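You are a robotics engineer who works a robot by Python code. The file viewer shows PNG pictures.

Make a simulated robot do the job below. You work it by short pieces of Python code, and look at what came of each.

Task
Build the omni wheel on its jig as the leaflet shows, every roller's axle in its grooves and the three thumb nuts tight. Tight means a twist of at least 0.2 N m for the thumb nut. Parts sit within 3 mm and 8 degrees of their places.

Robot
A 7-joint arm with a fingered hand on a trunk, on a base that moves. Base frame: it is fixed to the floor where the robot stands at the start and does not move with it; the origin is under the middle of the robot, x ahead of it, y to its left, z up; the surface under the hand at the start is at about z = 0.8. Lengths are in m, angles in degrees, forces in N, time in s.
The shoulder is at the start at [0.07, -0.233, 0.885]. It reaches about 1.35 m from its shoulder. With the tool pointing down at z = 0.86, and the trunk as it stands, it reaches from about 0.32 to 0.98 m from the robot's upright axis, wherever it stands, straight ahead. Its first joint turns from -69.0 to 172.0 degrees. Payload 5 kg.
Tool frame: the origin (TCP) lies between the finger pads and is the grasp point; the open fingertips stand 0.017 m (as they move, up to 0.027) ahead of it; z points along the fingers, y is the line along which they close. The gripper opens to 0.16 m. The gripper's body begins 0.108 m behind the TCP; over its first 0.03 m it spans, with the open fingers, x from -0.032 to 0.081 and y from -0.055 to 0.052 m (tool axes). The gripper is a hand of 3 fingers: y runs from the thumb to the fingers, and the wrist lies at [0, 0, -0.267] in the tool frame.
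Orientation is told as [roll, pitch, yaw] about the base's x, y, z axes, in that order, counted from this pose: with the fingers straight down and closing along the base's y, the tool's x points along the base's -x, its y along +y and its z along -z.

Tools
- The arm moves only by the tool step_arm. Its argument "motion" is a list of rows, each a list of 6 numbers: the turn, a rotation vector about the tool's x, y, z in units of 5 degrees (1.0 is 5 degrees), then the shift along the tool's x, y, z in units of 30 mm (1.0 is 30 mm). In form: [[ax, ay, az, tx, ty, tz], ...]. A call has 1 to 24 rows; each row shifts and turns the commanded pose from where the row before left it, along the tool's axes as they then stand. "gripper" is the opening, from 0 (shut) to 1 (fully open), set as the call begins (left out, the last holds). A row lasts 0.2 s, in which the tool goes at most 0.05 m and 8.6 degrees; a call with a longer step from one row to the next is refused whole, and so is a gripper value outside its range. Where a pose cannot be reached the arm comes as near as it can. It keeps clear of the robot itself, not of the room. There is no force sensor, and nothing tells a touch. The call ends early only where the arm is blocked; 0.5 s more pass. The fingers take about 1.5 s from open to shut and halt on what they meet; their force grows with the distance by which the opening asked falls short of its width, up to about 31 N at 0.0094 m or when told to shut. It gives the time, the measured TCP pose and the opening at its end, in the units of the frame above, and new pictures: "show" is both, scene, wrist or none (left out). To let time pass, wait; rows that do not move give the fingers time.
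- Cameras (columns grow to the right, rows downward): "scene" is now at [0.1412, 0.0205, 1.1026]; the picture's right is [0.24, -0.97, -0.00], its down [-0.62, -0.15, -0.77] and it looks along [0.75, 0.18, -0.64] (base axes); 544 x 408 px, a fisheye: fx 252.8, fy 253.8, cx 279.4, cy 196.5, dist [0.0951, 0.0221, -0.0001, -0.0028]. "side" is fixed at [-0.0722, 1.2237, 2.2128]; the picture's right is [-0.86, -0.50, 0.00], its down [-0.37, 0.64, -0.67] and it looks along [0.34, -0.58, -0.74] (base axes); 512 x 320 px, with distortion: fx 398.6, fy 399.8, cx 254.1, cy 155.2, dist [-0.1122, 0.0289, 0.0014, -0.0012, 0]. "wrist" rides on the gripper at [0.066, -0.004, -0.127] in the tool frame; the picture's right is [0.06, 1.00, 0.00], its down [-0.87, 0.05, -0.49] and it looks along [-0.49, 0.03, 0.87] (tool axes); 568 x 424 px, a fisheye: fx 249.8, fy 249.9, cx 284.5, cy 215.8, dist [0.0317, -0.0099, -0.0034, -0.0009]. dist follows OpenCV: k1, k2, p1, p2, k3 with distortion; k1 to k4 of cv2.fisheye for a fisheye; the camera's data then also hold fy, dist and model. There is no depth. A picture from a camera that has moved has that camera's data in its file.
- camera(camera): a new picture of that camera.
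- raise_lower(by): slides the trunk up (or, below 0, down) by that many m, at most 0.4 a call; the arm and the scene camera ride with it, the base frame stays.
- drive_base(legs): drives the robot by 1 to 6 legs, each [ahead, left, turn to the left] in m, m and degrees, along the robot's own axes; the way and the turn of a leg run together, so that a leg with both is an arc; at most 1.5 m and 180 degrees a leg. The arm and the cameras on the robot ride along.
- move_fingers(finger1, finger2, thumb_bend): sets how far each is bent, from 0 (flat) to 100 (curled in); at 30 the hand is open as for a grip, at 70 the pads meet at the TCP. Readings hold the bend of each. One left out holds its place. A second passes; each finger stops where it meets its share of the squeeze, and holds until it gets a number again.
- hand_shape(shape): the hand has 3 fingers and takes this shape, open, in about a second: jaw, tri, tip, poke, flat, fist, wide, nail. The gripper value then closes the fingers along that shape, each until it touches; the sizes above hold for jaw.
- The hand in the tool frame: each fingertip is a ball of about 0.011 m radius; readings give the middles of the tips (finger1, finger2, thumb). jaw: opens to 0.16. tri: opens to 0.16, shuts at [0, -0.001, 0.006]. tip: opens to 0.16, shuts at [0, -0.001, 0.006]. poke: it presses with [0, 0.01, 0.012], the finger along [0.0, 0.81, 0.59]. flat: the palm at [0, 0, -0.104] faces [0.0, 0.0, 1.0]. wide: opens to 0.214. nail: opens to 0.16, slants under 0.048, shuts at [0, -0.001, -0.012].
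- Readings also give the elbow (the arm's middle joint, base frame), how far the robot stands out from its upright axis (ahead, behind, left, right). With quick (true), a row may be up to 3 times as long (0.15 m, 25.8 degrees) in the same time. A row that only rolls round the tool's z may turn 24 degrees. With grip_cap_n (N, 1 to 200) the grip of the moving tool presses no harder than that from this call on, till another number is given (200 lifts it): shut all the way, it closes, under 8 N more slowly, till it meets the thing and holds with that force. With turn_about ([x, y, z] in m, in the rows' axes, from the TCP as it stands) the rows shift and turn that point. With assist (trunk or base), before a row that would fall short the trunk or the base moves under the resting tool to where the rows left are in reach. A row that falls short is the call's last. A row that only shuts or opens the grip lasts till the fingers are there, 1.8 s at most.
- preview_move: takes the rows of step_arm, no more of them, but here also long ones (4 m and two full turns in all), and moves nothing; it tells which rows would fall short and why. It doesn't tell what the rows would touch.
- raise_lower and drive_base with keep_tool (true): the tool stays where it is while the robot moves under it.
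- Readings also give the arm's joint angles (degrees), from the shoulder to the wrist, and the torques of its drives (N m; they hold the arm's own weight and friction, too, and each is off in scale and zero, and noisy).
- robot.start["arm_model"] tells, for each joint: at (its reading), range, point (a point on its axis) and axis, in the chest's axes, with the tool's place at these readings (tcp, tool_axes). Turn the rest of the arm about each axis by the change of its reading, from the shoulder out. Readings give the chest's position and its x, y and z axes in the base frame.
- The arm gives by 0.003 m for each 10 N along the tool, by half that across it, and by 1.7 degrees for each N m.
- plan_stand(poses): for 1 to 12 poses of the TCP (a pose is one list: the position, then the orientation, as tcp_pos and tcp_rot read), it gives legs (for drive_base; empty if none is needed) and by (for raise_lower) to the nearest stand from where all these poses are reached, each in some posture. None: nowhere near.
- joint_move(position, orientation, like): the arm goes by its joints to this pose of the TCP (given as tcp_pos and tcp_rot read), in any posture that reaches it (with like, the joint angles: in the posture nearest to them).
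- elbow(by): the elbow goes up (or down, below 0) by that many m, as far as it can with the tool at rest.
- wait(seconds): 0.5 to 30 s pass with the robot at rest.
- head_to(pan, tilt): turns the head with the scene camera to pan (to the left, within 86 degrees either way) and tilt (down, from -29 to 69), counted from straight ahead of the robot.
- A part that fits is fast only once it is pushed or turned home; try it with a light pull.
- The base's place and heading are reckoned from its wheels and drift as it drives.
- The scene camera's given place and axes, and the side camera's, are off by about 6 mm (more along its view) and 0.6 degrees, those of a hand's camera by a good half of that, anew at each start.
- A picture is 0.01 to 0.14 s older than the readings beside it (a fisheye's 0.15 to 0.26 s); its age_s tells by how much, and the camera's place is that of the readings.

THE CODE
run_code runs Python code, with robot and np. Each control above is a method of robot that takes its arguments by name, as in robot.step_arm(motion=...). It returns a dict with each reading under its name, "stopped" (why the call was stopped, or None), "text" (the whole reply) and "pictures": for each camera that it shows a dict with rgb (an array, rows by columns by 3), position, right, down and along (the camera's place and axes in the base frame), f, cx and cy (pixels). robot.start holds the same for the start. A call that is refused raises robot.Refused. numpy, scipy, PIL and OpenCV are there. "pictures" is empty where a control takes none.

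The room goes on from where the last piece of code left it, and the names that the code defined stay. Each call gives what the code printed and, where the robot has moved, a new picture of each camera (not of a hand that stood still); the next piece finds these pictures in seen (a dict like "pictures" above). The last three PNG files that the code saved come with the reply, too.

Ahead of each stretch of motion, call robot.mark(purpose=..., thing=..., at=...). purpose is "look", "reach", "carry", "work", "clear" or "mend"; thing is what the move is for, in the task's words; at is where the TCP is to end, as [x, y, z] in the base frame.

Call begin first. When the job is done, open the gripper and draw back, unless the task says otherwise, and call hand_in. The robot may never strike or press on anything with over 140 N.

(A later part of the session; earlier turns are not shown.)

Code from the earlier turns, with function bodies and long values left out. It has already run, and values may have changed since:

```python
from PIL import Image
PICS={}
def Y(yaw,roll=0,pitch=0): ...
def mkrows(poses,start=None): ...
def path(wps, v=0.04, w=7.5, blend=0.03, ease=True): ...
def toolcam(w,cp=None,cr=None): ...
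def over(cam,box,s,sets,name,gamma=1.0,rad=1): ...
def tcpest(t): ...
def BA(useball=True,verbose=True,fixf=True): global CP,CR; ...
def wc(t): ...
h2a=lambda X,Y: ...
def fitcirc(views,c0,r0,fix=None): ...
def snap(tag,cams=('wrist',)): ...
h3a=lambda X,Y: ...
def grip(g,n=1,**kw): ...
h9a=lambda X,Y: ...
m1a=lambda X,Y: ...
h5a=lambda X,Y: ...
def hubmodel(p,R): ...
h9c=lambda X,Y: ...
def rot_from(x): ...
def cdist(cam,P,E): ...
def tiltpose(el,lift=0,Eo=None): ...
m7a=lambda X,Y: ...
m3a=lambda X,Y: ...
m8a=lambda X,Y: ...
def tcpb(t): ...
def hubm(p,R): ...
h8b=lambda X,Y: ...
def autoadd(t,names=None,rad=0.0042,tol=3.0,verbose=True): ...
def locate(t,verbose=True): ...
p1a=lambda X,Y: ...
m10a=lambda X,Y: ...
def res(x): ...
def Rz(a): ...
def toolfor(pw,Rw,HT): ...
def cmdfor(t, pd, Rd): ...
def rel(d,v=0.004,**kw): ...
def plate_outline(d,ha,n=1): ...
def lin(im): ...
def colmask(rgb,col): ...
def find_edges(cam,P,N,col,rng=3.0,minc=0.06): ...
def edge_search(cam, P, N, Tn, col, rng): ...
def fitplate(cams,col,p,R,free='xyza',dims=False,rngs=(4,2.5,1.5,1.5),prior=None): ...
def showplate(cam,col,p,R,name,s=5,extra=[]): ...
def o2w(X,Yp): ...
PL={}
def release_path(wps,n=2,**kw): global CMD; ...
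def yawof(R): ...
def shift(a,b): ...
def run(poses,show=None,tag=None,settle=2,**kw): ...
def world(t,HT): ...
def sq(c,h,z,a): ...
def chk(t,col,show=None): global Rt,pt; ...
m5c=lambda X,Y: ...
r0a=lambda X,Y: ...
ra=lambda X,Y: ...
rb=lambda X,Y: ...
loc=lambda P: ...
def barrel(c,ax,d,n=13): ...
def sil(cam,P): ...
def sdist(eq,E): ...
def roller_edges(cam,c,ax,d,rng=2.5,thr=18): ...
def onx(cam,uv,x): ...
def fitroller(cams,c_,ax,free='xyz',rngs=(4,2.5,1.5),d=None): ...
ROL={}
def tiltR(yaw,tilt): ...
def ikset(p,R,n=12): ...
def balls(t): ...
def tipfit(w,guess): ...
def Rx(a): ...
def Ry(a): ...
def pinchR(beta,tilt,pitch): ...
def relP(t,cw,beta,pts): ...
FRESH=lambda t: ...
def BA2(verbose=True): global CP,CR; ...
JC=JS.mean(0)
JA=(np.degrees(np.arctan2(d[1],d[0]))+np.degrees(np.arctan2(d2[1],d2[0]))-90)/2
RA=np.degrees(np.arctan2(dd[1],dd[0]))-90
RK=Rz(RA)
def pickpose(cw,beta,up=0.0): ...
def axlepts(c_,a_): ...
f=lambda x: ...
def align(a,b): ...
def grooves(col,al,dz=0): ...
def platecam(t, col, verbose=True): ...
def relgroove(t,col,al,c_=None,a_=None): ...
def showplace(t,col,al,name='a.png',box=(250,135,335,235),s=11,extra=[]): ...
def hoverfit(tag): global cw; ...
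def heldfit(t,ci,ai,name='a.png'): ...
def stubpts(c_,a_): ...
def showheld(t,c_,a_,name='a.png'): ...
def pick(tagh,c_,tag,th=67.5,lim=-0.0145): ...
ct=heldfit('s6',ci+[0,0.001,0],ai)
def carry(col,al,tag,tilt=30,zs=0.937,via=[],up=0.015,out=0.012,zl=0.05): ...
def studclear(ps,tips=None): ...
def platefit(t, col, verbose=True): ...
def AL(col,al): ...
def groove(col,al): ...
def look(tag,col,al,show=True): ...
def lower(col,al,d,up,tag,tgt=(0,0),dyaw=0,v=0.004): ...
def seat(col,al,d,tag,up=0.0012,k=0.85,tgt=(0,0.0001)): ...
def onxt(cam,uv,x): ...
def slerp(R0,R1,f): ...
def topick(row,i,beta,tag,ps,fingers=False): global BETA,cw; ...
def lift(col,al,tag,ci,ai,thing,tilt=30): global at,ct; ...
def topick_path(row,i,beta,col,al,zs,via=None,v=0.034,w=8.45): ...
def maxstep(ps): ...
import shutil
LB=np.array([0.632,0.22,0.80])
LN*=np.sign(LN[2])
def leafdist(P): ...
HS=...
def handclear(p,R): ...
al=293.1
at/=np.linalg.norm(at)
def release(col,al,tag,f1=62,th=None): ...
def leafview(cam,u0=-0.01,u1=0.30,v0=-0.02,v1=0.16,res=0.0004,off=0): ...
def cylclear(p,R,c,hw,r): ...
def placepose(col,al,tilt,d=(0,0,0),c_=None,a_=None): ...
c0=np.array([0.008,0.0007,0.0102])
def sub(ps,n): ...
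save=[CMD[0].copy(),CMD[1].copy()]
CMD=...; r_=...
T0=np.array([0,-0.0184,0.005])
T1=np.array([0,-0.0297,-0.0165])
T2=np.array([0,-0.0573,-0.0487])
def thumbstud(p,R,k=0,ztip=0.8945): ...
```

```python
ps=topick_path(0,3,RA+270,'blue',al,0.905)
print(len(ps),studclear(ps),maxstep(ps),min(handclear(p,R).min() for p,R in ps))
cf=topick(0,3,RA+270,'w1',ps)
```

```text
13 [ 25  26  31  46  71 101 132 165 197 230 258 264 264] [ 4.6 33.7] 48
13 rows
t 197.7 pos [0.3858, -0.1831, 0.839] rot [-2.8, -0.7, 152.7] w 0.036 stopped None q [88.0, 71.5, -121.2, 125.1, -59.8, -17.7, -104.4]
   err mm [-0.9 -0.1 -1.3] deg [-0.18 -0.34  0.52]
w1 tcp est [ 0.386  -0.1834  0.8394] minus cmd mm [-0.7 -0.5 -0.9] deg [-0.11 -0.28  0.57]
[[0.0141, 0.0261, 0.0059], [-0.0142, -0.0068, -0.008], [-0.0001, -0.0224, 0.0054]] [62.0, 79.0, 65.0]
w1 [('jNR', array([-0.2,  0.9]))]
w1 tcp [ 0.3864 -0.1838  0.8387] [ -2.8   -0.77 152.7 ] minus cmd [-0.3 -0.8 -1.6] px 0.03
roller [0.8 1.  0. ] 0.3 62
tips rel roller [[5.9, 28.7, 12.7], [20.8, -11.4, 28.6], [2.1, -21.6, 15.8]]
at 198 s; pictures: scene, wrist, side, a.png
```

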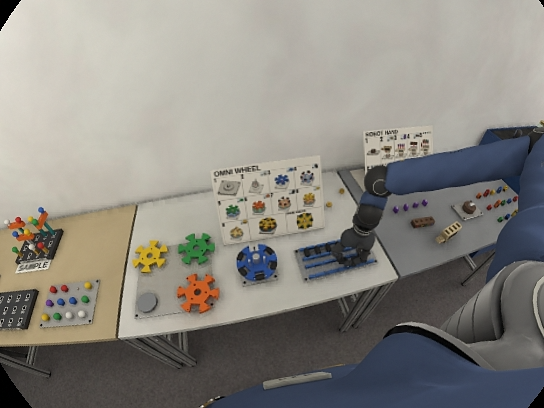

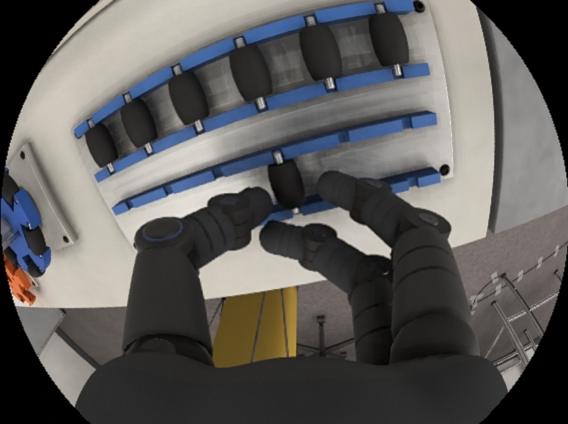

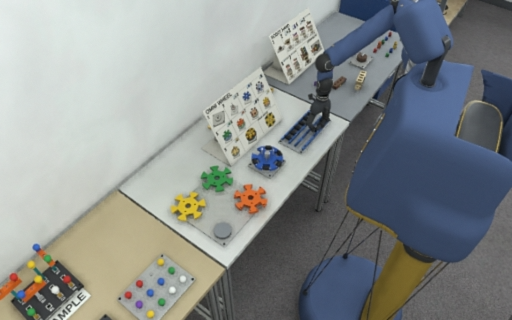

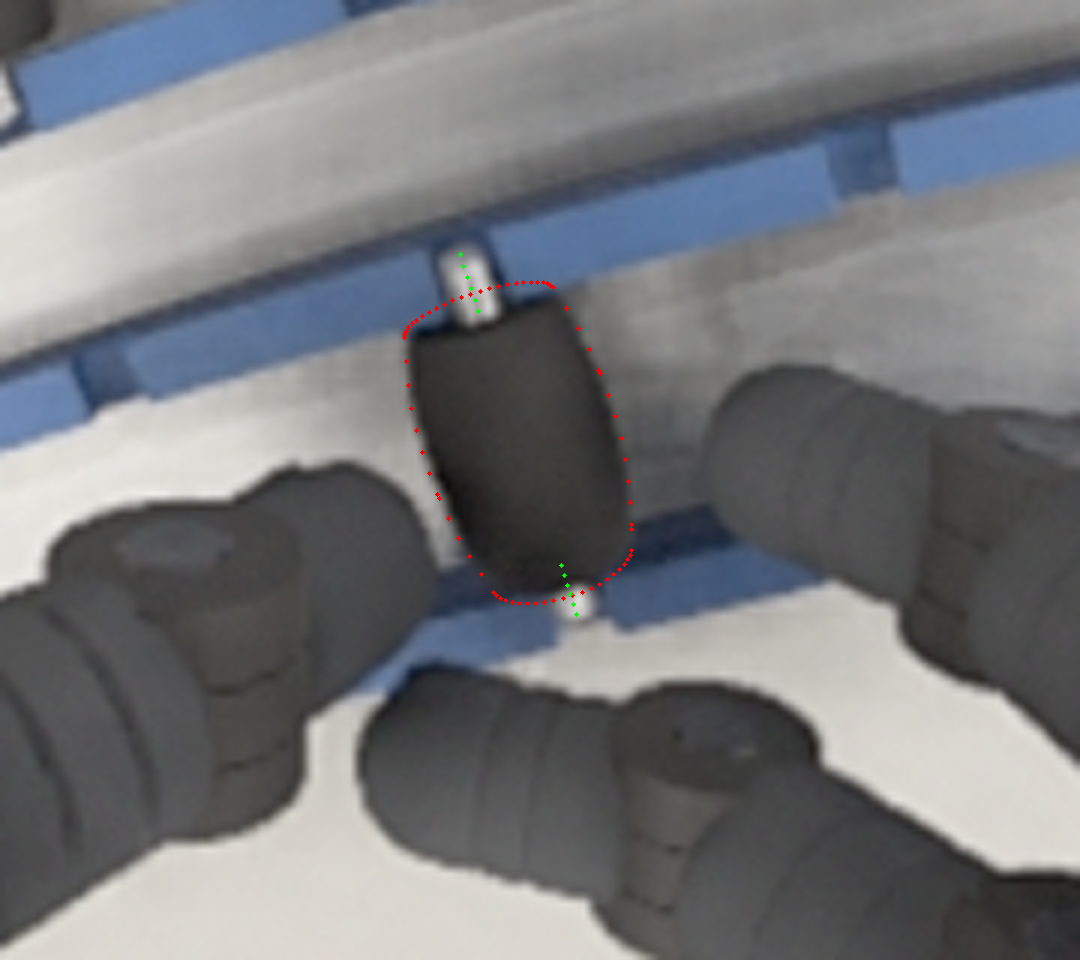

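```python
ci,ai=pick('w1',cf,'w2')
al=353.3
lift('blue',al,'w3',ci,ai,'roller to the far notch of the blue plate',tilt=26.5)
OFF=np.array([-0.0022,-0.0008,-0.0015])
def farcheck(ps):
    for p,R in ps: print(np.round(p+OFF,4),'knuckle',round(cylclear(p+OFF,R,(0.015,0.0547,-0.0455),0.011,0.012)*1e3,1),'rest',handclear(p+OFF,R)[[4,6,7,8,9,10]].min(),'stud',thumbstud(p+OFF,R))
ph,Rh=placepose('blue',al,26.5,(0.002,0,0.016)); g,B=groove('blue',al)
p1=ph+B@np.array([0.006,0,0.05]); p2=ph+B@np.array([-0.03,-0.13,0.05])
ps=path([(CMD[0]+[0,0,0.04],CMD[1]),(p2,slerp(CMD[1],Rh,0.6)),(p1-OFF,Rh),(ph-OFF,Rh)],v=0.026,w=7.8,blend=0.025)
print(len(ps),studclear(ps),maxstep(ps)); farcheck(ps[-10:])
print(robot.preview_move(motion=mkrows(ps))['text'])
```

```text
move mm [  2.    0.8 -10.5]
t 199.0 pos [0.3874, -0.184, 0.8278] rot [-2.8, -0.7, 152.7] w 0.036 stopped None q [86.9, 70.8, -121.3, 124.1, -58.6, -18.1, -105.0]
   err mm [-1.3 -1.9 -2. ] deg [-0.18 -0.34  0.52]
t 200.3 pos [0.3881, -0.1834, 0.8274] rot [-2.8, -0.7, 152.7] w 0.0251 stopped None q [86.9, 70.8, -121.3, 124.1, -58.6, -18.1, -105.0]
[[0.0147, 0.0195, 0.0079], [-0.0143, -0.0057, -0.0067], [0.0, -0.0186, 0.0046]] [65.0, 78.0, 67.0]
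w2 tcp est [ 0.3885 -0.1827  0.8283] minus cmd mm [-0.3 -0.5 -1.5] deg [-0.12 -0.28  0.54]
w2 [('jNR', array([-0.2,  0.4]))]
w2 tcp [ 0.3886 -0.1828  0.828 ] [ -2.81  -0.78 152.71] minus cmd [-0.1 -0.7 -1.8] px 0.01
tips rel roller [[1.0, 21.4, 0.3], [19.3, -11.6, 16.5], [1.3, -19.2, 5.7]]
in hand [ 8.1 -0.8  9.3] [-0.936  0.353 -0.005]
t 201.7 pos [0.3877, -0.1837, 0.8402] rot [-2.8, -0.7, 152.7] w 0.0252 stopped None q [87.8, 71.3, -120.6, 124.9, -60.0, -17.5, -104.4]
   err mm [-1.  -1.6 -1.6] deg [-0.18 -0.34  0.52]
w3 tcp est [ 0.3883 -0.1835  0.8399] minus cmd mm [-0.5 -1.3 -1.9] deg [-0.13 -0.27  0.52]
[[0.0147, 0.0195, 0.0079], [-0.0143, -0.0057, -0.0067], [0.0, -0.0186, 0.0046]] [65.0, 78.0, 67.0]
free fit [ 7.14  1.22 12.47] [-0.935  0.356 -0.006] 0.25 54
xy fit [ 7.46  1.18 11.68] 0.24 52
-> [8.33 1.07 9.68]
19 [267 263 247 224 202 181 160 140 122 106  91  75  62  45  29  21  15   5   4] [ 6.7 24.6]
[ 0.5043 -0.0335  0.9182] knuckle 93.2 rest 84 stud [127.5 123.3 125.5]
[ 0.5176 -0.0134  0.9216] knuckle 79.8 rest 73 stud [108.7 105.4 109.4]
[0.5283 0.0085 0.9229] knuckle 68.2 rest 64 stud [88.2 87.1 91.4]
[0.5377 0.0313 0.9231] knuckle 58.1 rest 56 stud [67.6 69.7 74. ]
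[0.5472 0.054  0.9234] knuckle 48.9 rest 49 stud [48.8 55.3 59.4]
[0.5566 0.0768 0.9237] knuckle 40.6 rest 43 stud [33.5 46.5 49.4]
[0.5651 0.0978 0.922 ] knuckle 33.1 rest 38 stud [24.7 44.2 44.4]
[0.5681 0.1088 0.9094] knuckle 25.1 rest 31 stud [14.4 33.6 33.2]
[0.5659 0.1104 0.8863] knuckle 16.0 rest 22 stud [ 5.5 13.  13.2]
[0.5644 0.1105 0.8741] knuckle 11.4 rest 17 stud [4.  4.3 5.3]
every row is in reach
fingertips at the last pose, as now bent (base frame): [[0.582, 0.116, 0.856], [0.556, 0.1, 0.885], [0.548, 0.119, 0.877]]
at 202 s; pictures: scene, wrist, side, a.png, b.png
```

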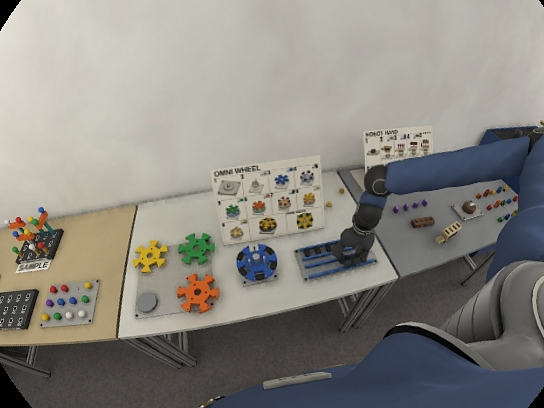

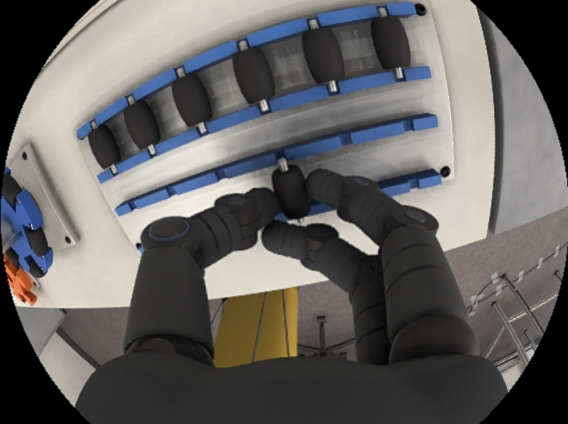

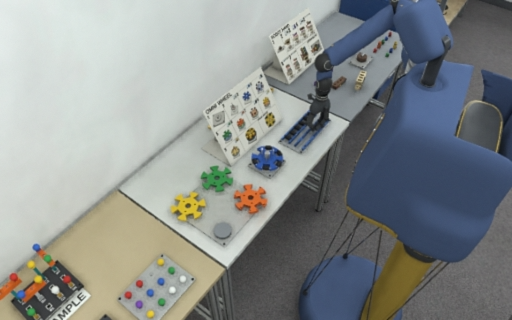

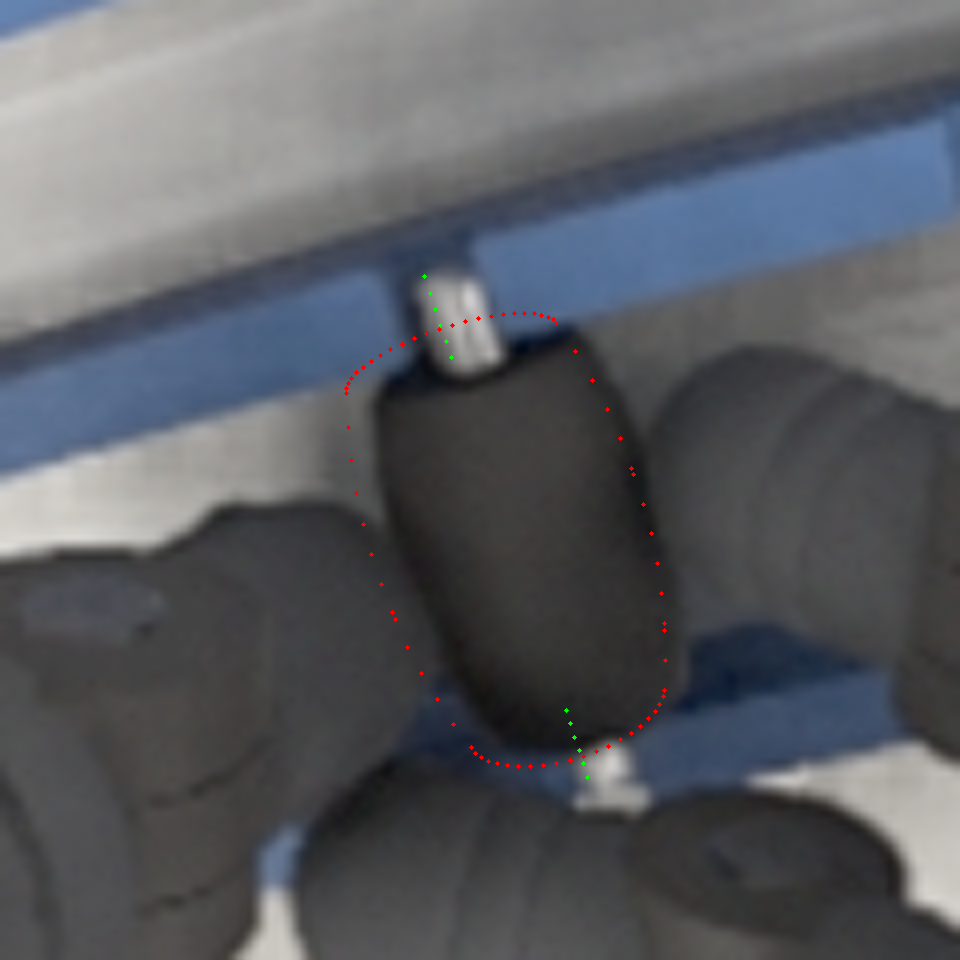

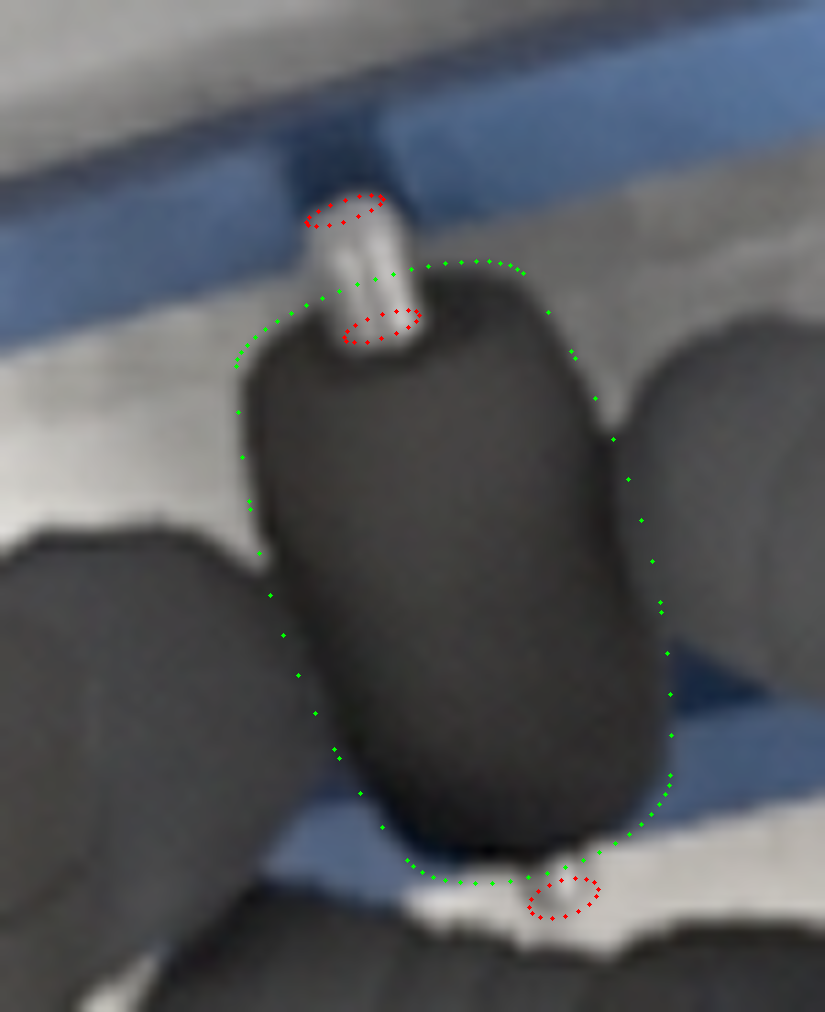

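```python
def slowend(ps,k=2,fr=(0.3,0.55,0.75,0.9,1.0)):
    a,b=ps[-k-1],ps[-1]; return ps[:-k]+[(a[0]+(b[0]-a[0])*f,slerp(a[1],b[1],f)) for f in fr]
ps=slowend(ps); print(len(ps),maxstep(ps))
run(ps,tag='w4'); d,a=look('w4','blue',al)
p,R=tcpb('w4'); farcheck([(p-OFF,R)])
```

```text
22 [ 6.7 24.6]
t 206.9 pos [0.5645, 0.1119, 0.8747] rot [-24.8, -9.1, -115.2] w 0.0251 stopped None q [101.2, 18.8, -137.8, 93.4, -51.1, 33.6, -171.7]
   err mm [-2.1  0.6 -0.9] deg [-0.36 -0.15 -0.05]
w4 tcp est [0.5645 0.1118 0.8743] minus cmd mm [-2.1  0.4 -1.3] deg [-0.34 -0.14  0.06]
w4 tcp-cmd [-2.5 -0.6 -1.8] plate d [-1.68 -0.68] ang -6.31 n 65 med px 0.11
w4 roller - groove (out, along, up) mm [ 2.28  0.84 15.62] yaw 0.03 pitch -0.31
[[0.0147, 0.0195, 0.0079], [-0.0143, -0.0057, -0.0067], [0.0, -0.0186, 0.0046]]
[0.5641 0.1108 0.8737] knuckle 11.7 rest 18 stud [3.6 3.6 4.8]
at 207 s; pictures: scene, wrist, side, a.png
```

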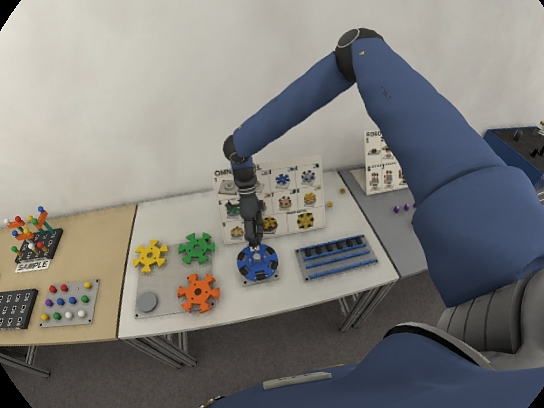

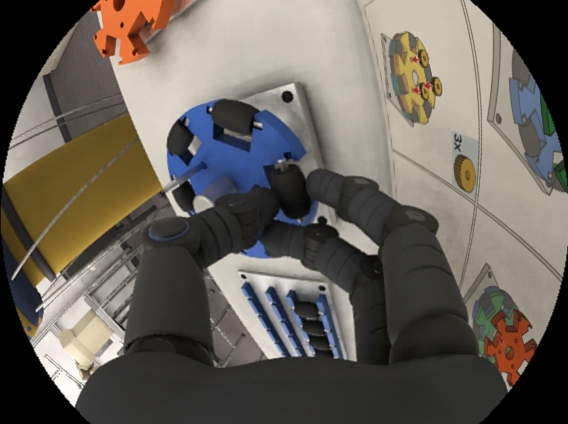

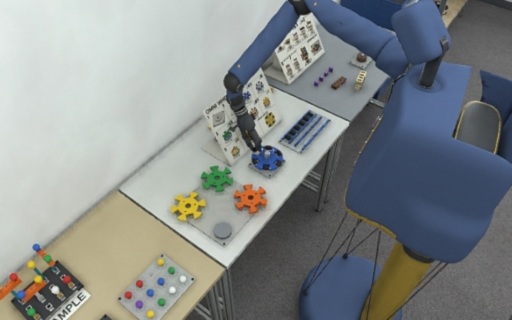

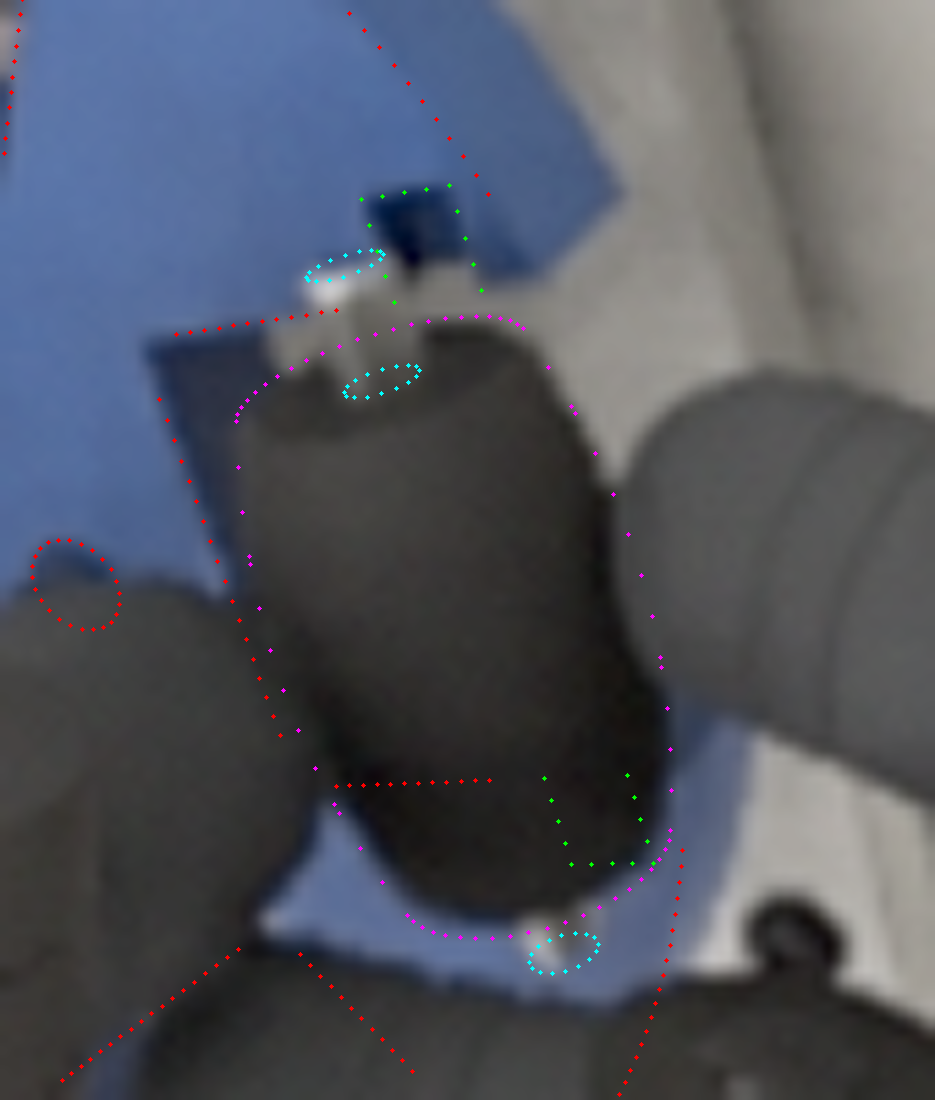

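```python
d,a=lower('blue',al,d,0.0072,'w5',tgt=(0.0001,0.0001))
p,R=tcpb('w5'); farcheck([(p-OFF,R)])
```

```text
t 208.1 pos [0.5626, 0.1101, 0.8654] rot [-24.8, -9.1, -115.2] w 0.0251 stopped None q [100.6, 18.8, -138.0, 93.2, -50.8, 33.2, -171.8]
   err mm [-1.8 -0.7 -1.8] deg [-0.36 -0.15 -0.05]
w5 tcp est [0.5628 0.1104 0.8655] minus cmd mm [-1.6 -0.5 -1.6] deg [-0.4  -0.14  0.05]
w5 tcp-cmd [-2.5 -1.  -1.3] plate d [-1.64 -0.68] ang -6.37 n 69 med px 0.15
w5 roller - groove (out, along, up) mm [ 0.09 -0.27  7.73] yaw 0.09 pitch -0.34
[[0.0147, 0.0195, 0.0079], [-0.0143, -0.0057, -0.0067], [0.0, -0.0186, 0.0046]]
[0.5618 0.1098 0.8659] knuckle 9.7 rest 16 stud [1.5 0.3 0.9]
at 208 s; pictures: scene, wrist, side, a.png
```

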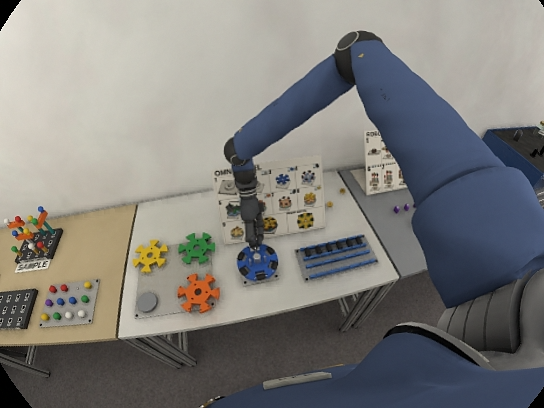

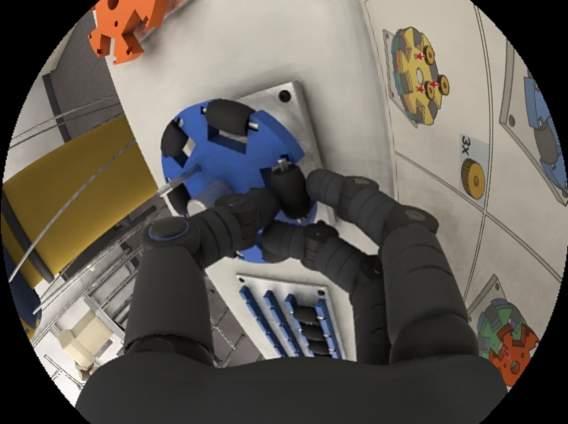

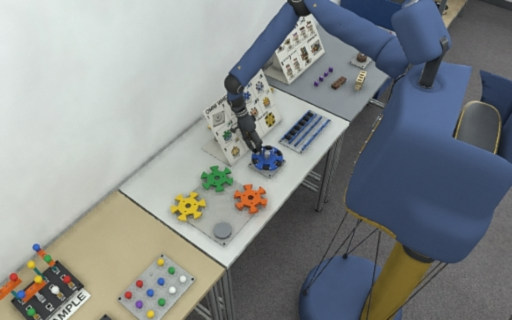

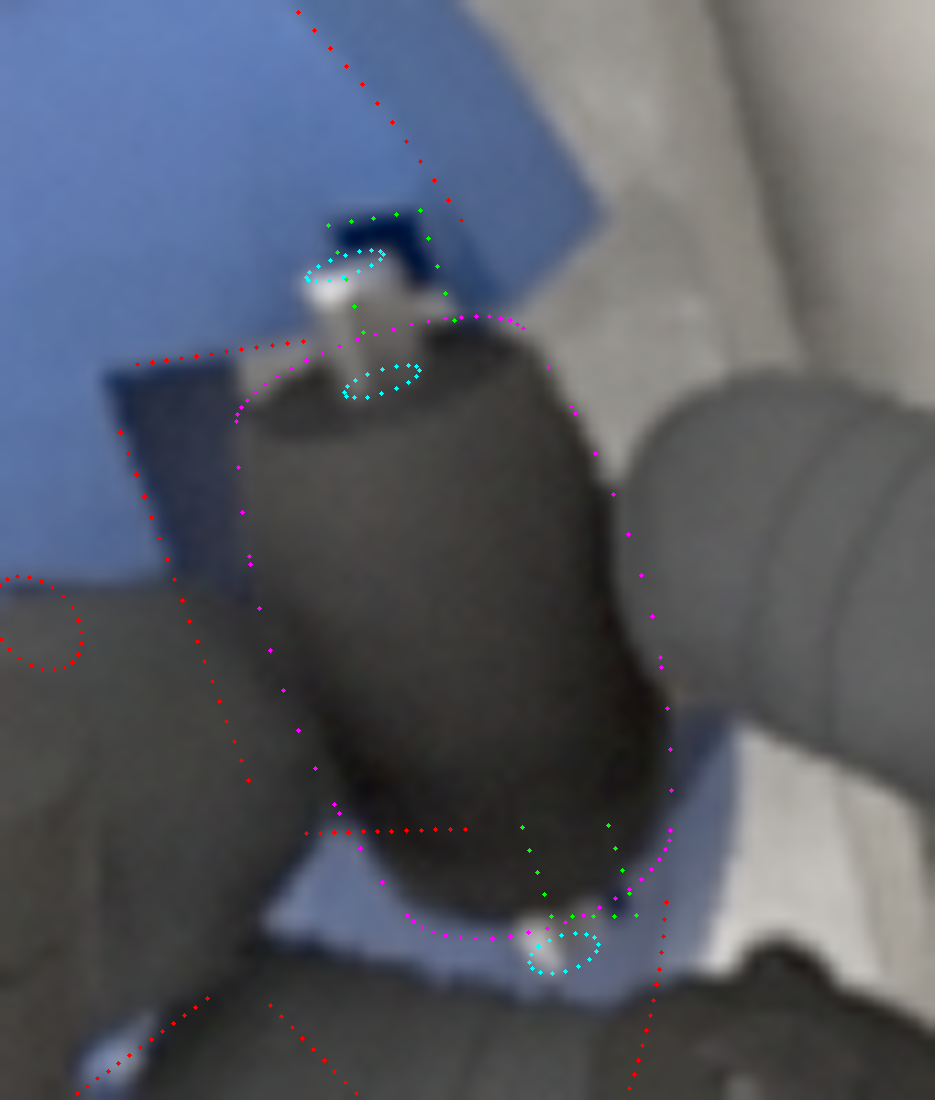

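```python
d,a=seat('blue',al,d,'w6',up=0.0016,k=0.6,tgt=(0.0001,0.0001))
p,R=tcpb('w6'); farcheck([(p-OFF,R)])
```

```text
t 209.3 pos [0.5626, 0.1109, 0.8602] rot [-24.9, -9.0, -115.2] w 0.0247 stopped None q [100.3, 18.3, -138.8, 92.8, -49.7, 33.3, -171.6]
   err mm [-1.8 -0.1 -0.8] deg [-0.23 -0.1  -0.07]
w6 tcp est [0.5627 0.1107 0.8602] minus cmd mm [-1.7 -0.3 -0.8] deg [-0.24 -0.11  0.05]
w6 tcp-cmd [-2.2 -0.9 -0.9] plate d [-1.59 -0.6 ] ang -6.39 n 64 med px 0.14
w6 roller - groove (out, along, up) mm [0.42 0.01 1.97] yaw 0.1 pitch -0.27
[[0.0147, 0.0195, 0.0079], [-0.0143, -0.0057, -0.0067], [0.0, -0.0186, 0.0046]]
[0.5622 0.1101 0.8601] knuckle 6.6 rest 13 stud [1.8 0.5 0.5]
at 209 s; pictures: scene, wrist, side, a.png
```

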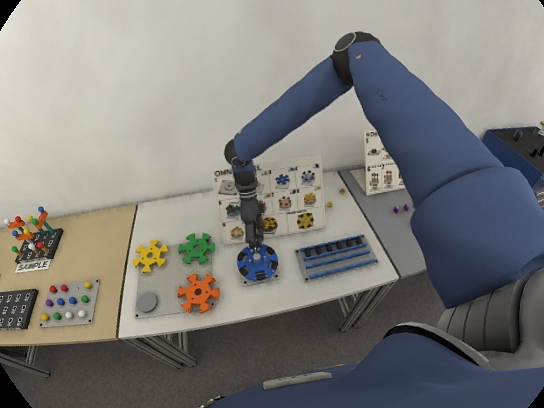

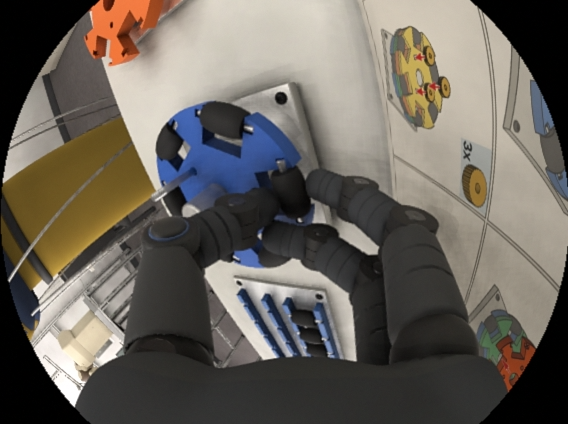

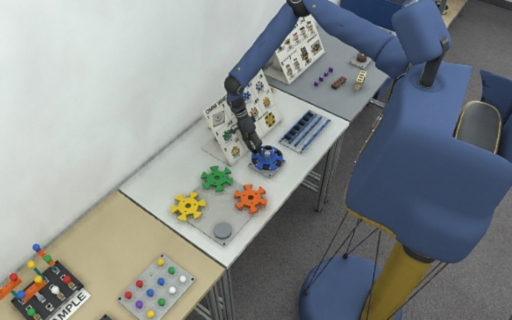

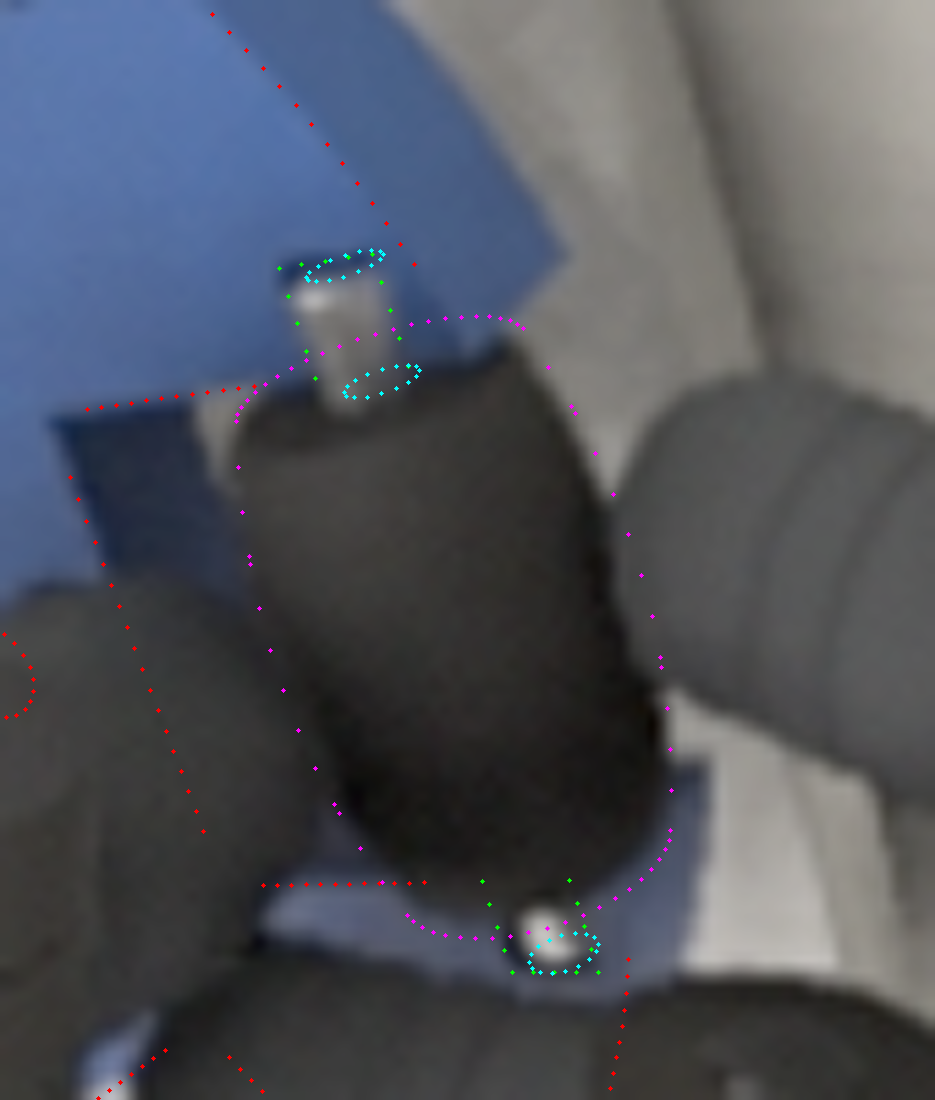

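```python
for t in ('w4','w5','w6'):
    c4,a4,med,n=fitroller([toolcam(PICS[t]['wrist'])],ct+[-0.0007,0,0.002],at,free='xyzab'); print(t,np.round(c4*1e3,2),np.round(a4,3),round(med,2),n)
box=(265,148,305,182)
ims=[over(toolcam(PICS[t]['wrist']),box,12,[],None,0.7) for t in ('w5','w6','v6','u6','s9','t6')]
Image.fromarray(np.vstack([np.hstack(ims[:3]),np.hstack(ims[3:])])).save('a.png')
```

```text
w4 [ 7.27  1.24 12.68] [-0.938  0.345  0.014] 0.2 52
w5 [ 6.98  1.36 13.19] [-0.942  0.332  0.041] 0.27 53
w6 [ 6.3   1.13 14.86] [-0.915  0.376 -0.144] 0.33 56
at 209 s; pictures: a.png
```

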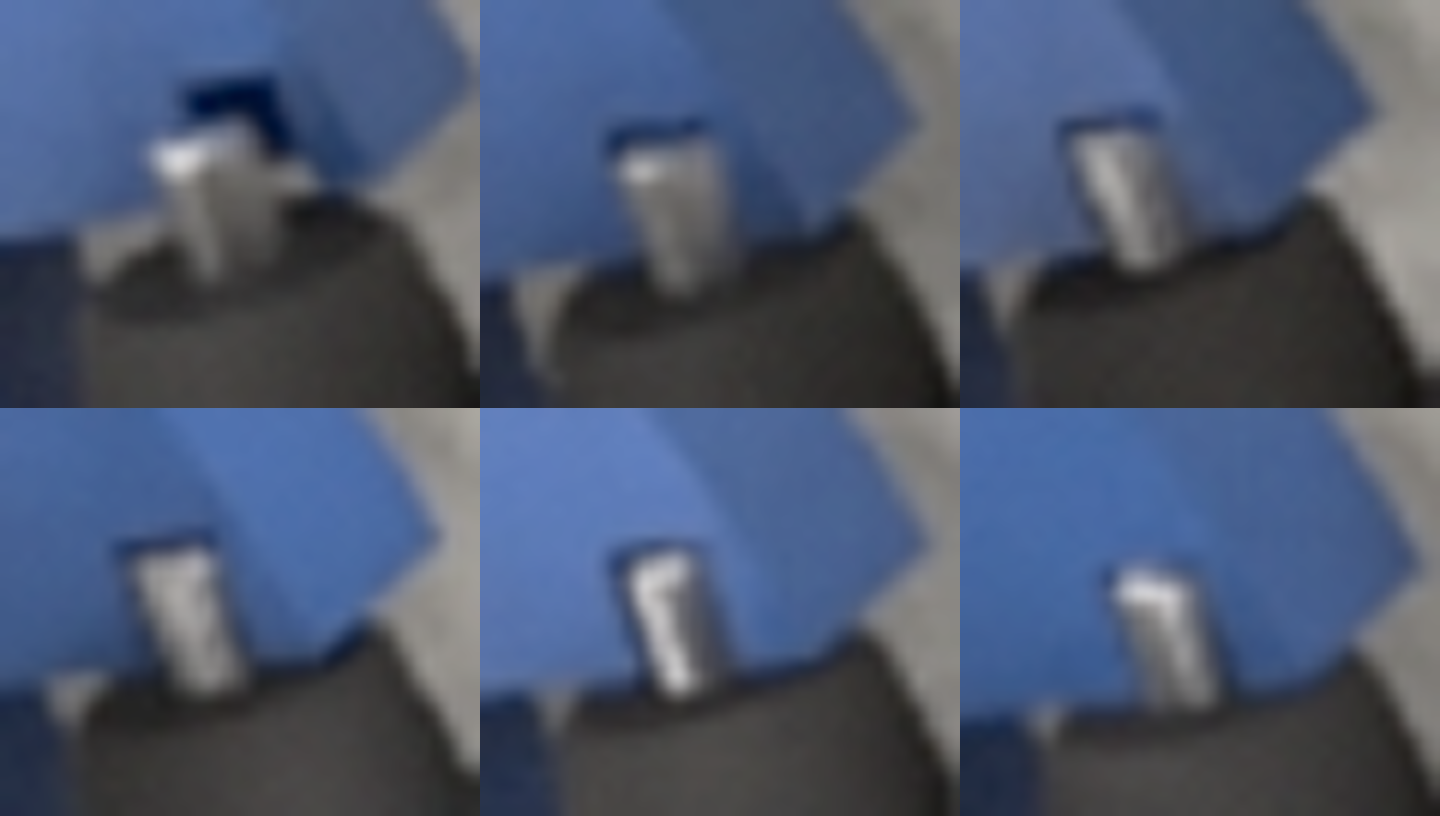

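```python
g,B=groove('blue',al)
run([(CMD[0]+B@np.array([-0.0007,0,-0.0002]),CMD[1]),(CMD[0]+B@np.array([-0.0007,0,-0.0007]),CMD[1])],tag='w7')
look('w7','blue',al); shutil.copy('a.png','b.png')
release('blue',al,'w8',f1=63.2)
```

```text
t 210.1 pos [0.5626, 0.1108, 0.8598] rot [-24.9, -9.0, -115.2] w 0.0253 stopped None q [100.3, 18.3, -138.8, 92.8, -49.7, 33.3, -171.6]
   err mm [-1.1 -0.3 -0.5] deg [-0.23 -0.1  -0.07]
w7 tcp est [0.5627 0.1106 0.8598] minus cmd mm [-1.  -0.5 -0.5] deg [-0.24 -0.11  0.03]
w7 tcp-cmd [-1.7 -1.  -0.6] plate d [-1.63 -0.65] ang -6.3 n 69 med px 0.12
w7 roller - groove (out, along, up) mm [ 0.22 -0.    1.61] yaw 0.0 pitch -0.24
[[0.0147, 0.0195, 0.0079], [-0.0143, -0.0057, -0.0067], [0.0003, -0.0178, 0.0036]]
t 211.0 pos [0.5627, 0.1107, 0.86] rot [-24.9, -9.0, -115.2] w 0.0295 stopped None q [100.3, 18.3, -138.8, 92.8, -49.7, 33.3, -171.6]
w8 tcp est [0.5628 0.1105 0.86  ] minus cmd mm [-0.9 -0.6 -0.4] deg [-0.25 -0.11  0.02]
w8 tcp-cmd [-1.6 -1.1 -0.5] plate d [-1.63 -0.67] ang -6.3 n 69 med px 0.12
w8 roller - groove (out, along, up) mm [ 0.33 -0.1   1.71] yaw -0.01 pitch -0.25
[[0.0149, 0.0229, 0.0086], [-0.0143, -0.0057, -0.0067], [0.0002, -0.0185, 0.0047]]
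at 211 s; pictures: scene, wrist, side, b.png, a.png
```

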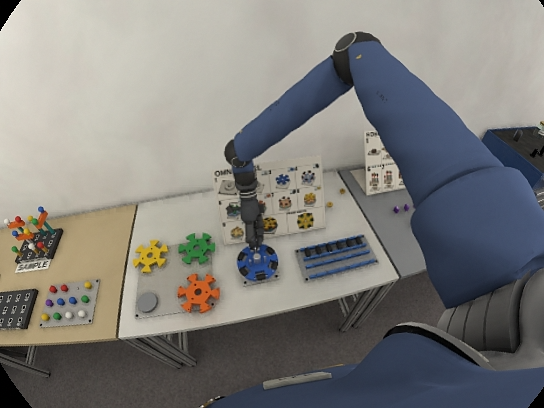

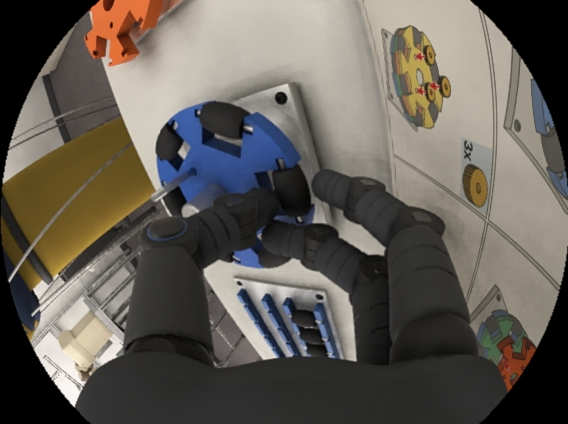

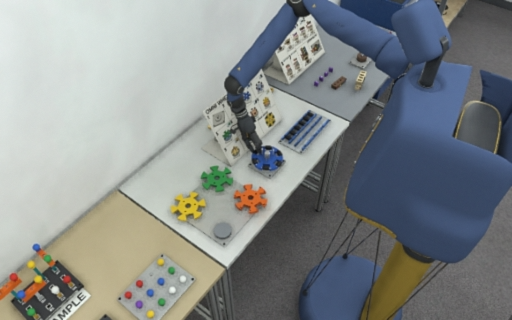

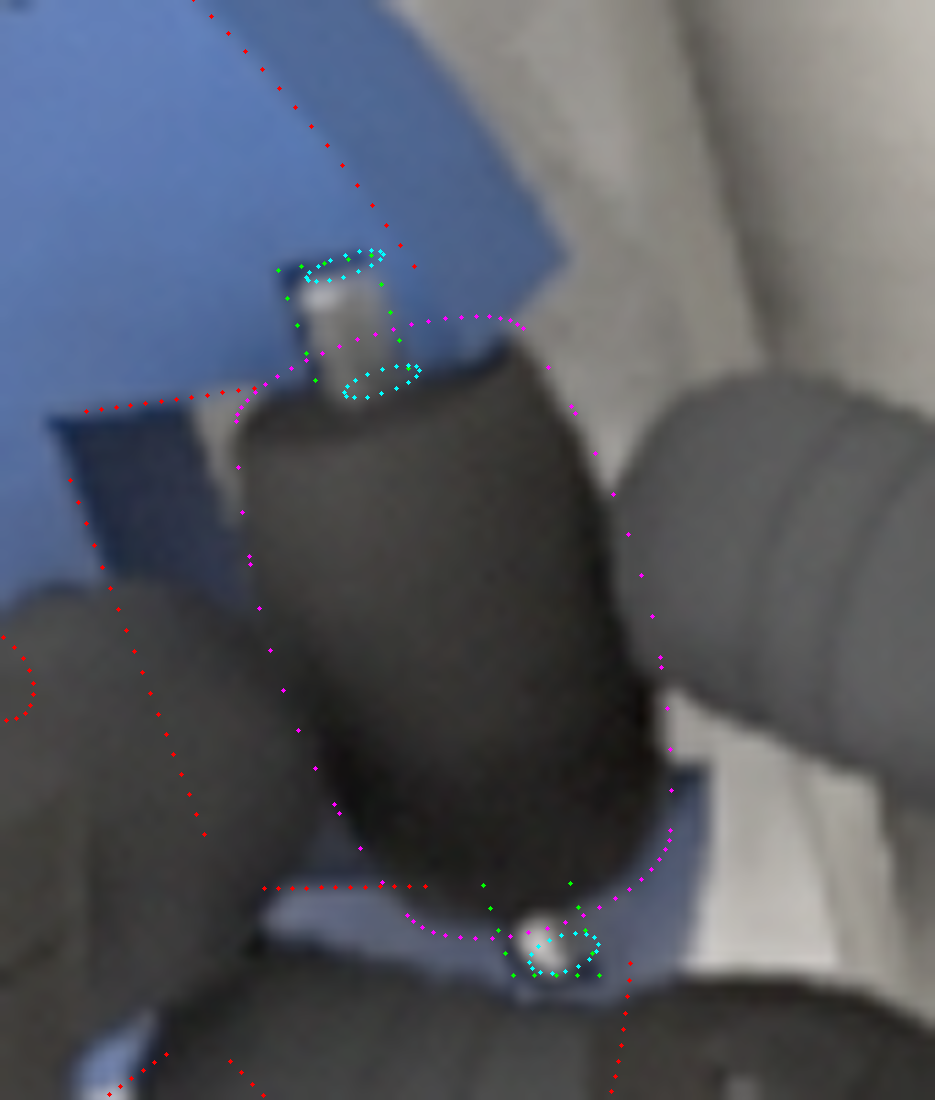

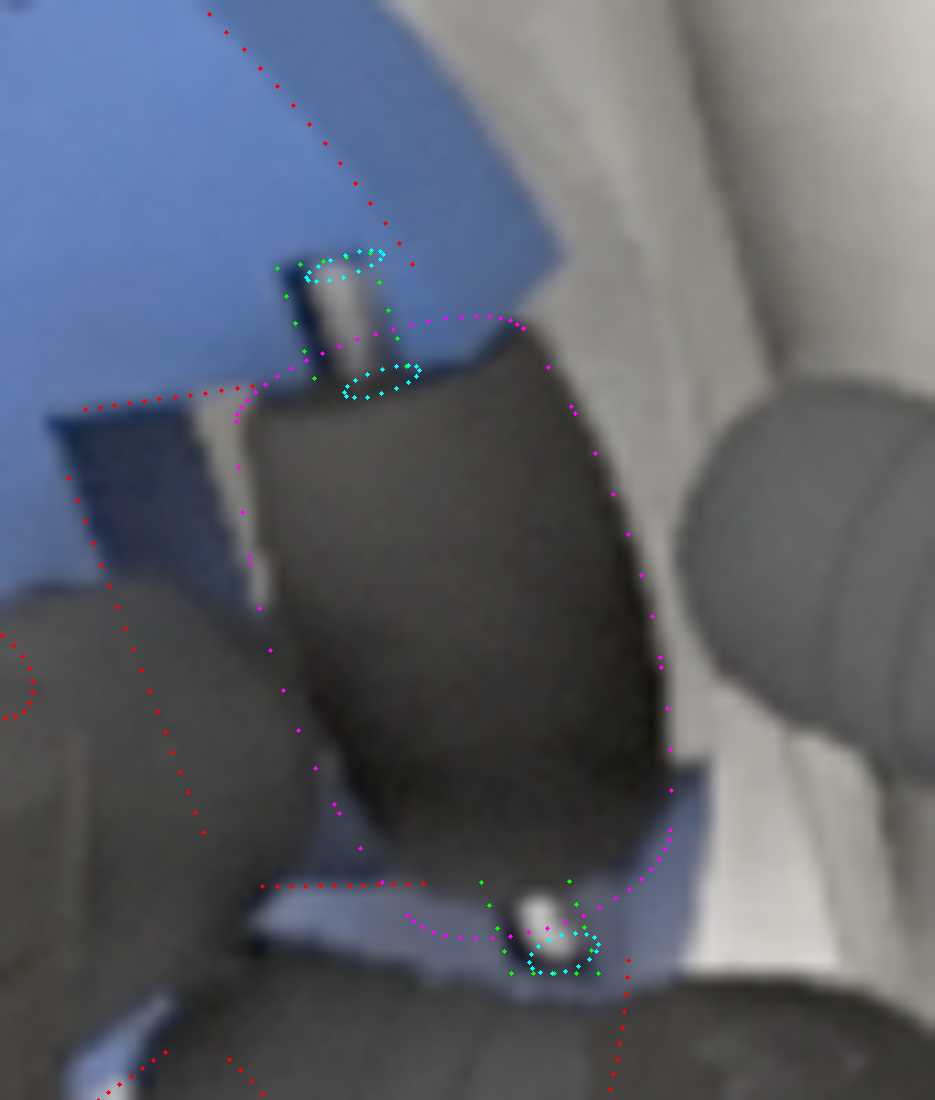

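```python
print(PL)
HO=np.array([[sx*0.015,y,z,r] for sx in (1,-1) for y,z,r in ((0.091,0.006,.011),(0.089,-0.02,.014),(0.082,-0.058,.016),(0.06,-0.09,.016),(0.042,-0.11,.016))]+[[0,-y,z,r] for y,z,r in ((0.092,0.005,.012),(0.09,-0.02,.014),(0.082,-0.058,.018),(0.06,-0.09,.018))]+HS[6:11].tolist())
def openclear(p,R): return int(round((leafdist(HO[:,:3]@R.T+p)-HO[:,3]).min()*1e3))
g,B=groove('blue',al)
Rg=Y(224.4); pg=np.array([0.6445,0.330,0.8635]); OFFT=np.array([-0.003,-0.001,-0.002])
save=[CMD[0].copy(),CMD[1].copy()]
w1=(CMD[0]+B@np.array([0.006,0,0.05]),CMD[1]); w2=(np.array([0.545,0.16,0.955]),slerp(CMD[1],Rg,0.6))
psA=[(CMD[0]+B@np.array([0.0003,0,0.004]),CMD[1]),(CMD[0]+B@np.array([0.0015,0,0.013]),CMD[1])]
CMD=list(psA[-1]); psA+=path([w1,w2],v=0.025,w=7,blend=0.02)
CMD=list(psA[-1]); psB=path([(np.array([0.575,0.30,0.945]),Rg),(pg-OFFT+[-0.004,0.004,0.04],Rg),(pg-OFFT,Rg)],v=0.028,blend=0.025)
CMD=save
farcheck(psA); print(studclear(psA)); print([openclear(p,R) for p,R in psB],len(psA),len(psB))
print(robot.preview_move(motion=mkrows(sub(psA+psB,min(24,len(psA+psB)))))['text'])
```

```text
{'blue': (array([0.4789, 0.5408, 0.8353]), array([[ 0.9843, -0.1764,  0.    ],
       [ 0.1764,  0.9843,  0.    ],
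       [ 0.    ,  0.    ,  1.    ]])), 'green': (array([0.6445, 0.3298, 0.8311]), array([[ 0.9633,  0.2685,  0.    ],
       [-0.2685,  0.9633,  0.    ],
       [ 0.    ,  0.    ,  1.    ]])), 'orange': (array([0.4564, 0.3522, 0.8361]), array([[ 0.9414,  0.3372,  0.    ],
       [-0.3372,  0.9414,  0.    ],
       [ 0.    ,  0.    ,  1.    ]])), 'yellow': (array([0.6669, 0.5188, 0.83  ]), array([[ 0.6923,  0.7216,  0.    ],
       [-0.7216,  0.6923,  0.    ],
       [ 0.    ,  0.    ,  1.    ]]))}
[0.5618 0.1103 0.8628] knuckle 8.1 rest 14 stud [1.4 0.2 0.6]
[0.563  0.1102 0.8718] knuckle 11.5 rest 17 stud [2.6 2.3 3.3]
[0.5643 0.11   0.8826] knuckle 15.5 rest 22 stud [3.9 9.3 9.5]
[0.5657 0.1116 0.9032] knuckle 24.5 rest 31 stud [ 8.5 26.8 26.6]
[0.5616 0.1215 0.9194] knuckle 40.4 rest 50 stud [18.  39.4 40. ]
[0.5541 0.1366 0.9331] knuckle 60.0 rest 75 stud [32.7 53.3 55.2]
[0.5466 0.1517 0.9467] knuckle 80.2 rest 100 stud [51.2 71.  73.3]
[0.5428 0.1592 0.9535] knuckle 90.4 rest 112 stud [60.9 80.5 82.9]
[ 1  3  4  9 14 22 37 45]
[49, 47, 46, 46, 45, 45, 37, 29, 34, 33, 33] 8 11
every row is in reach
fingertips at the last pose, as now bent (base frame): [[0.671, 0.325, 0.856], [0.629, 0.324, 0.87], [0.632, 0.343, 0.858]]
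at 211 s; pictures: scene, wrist, side
```

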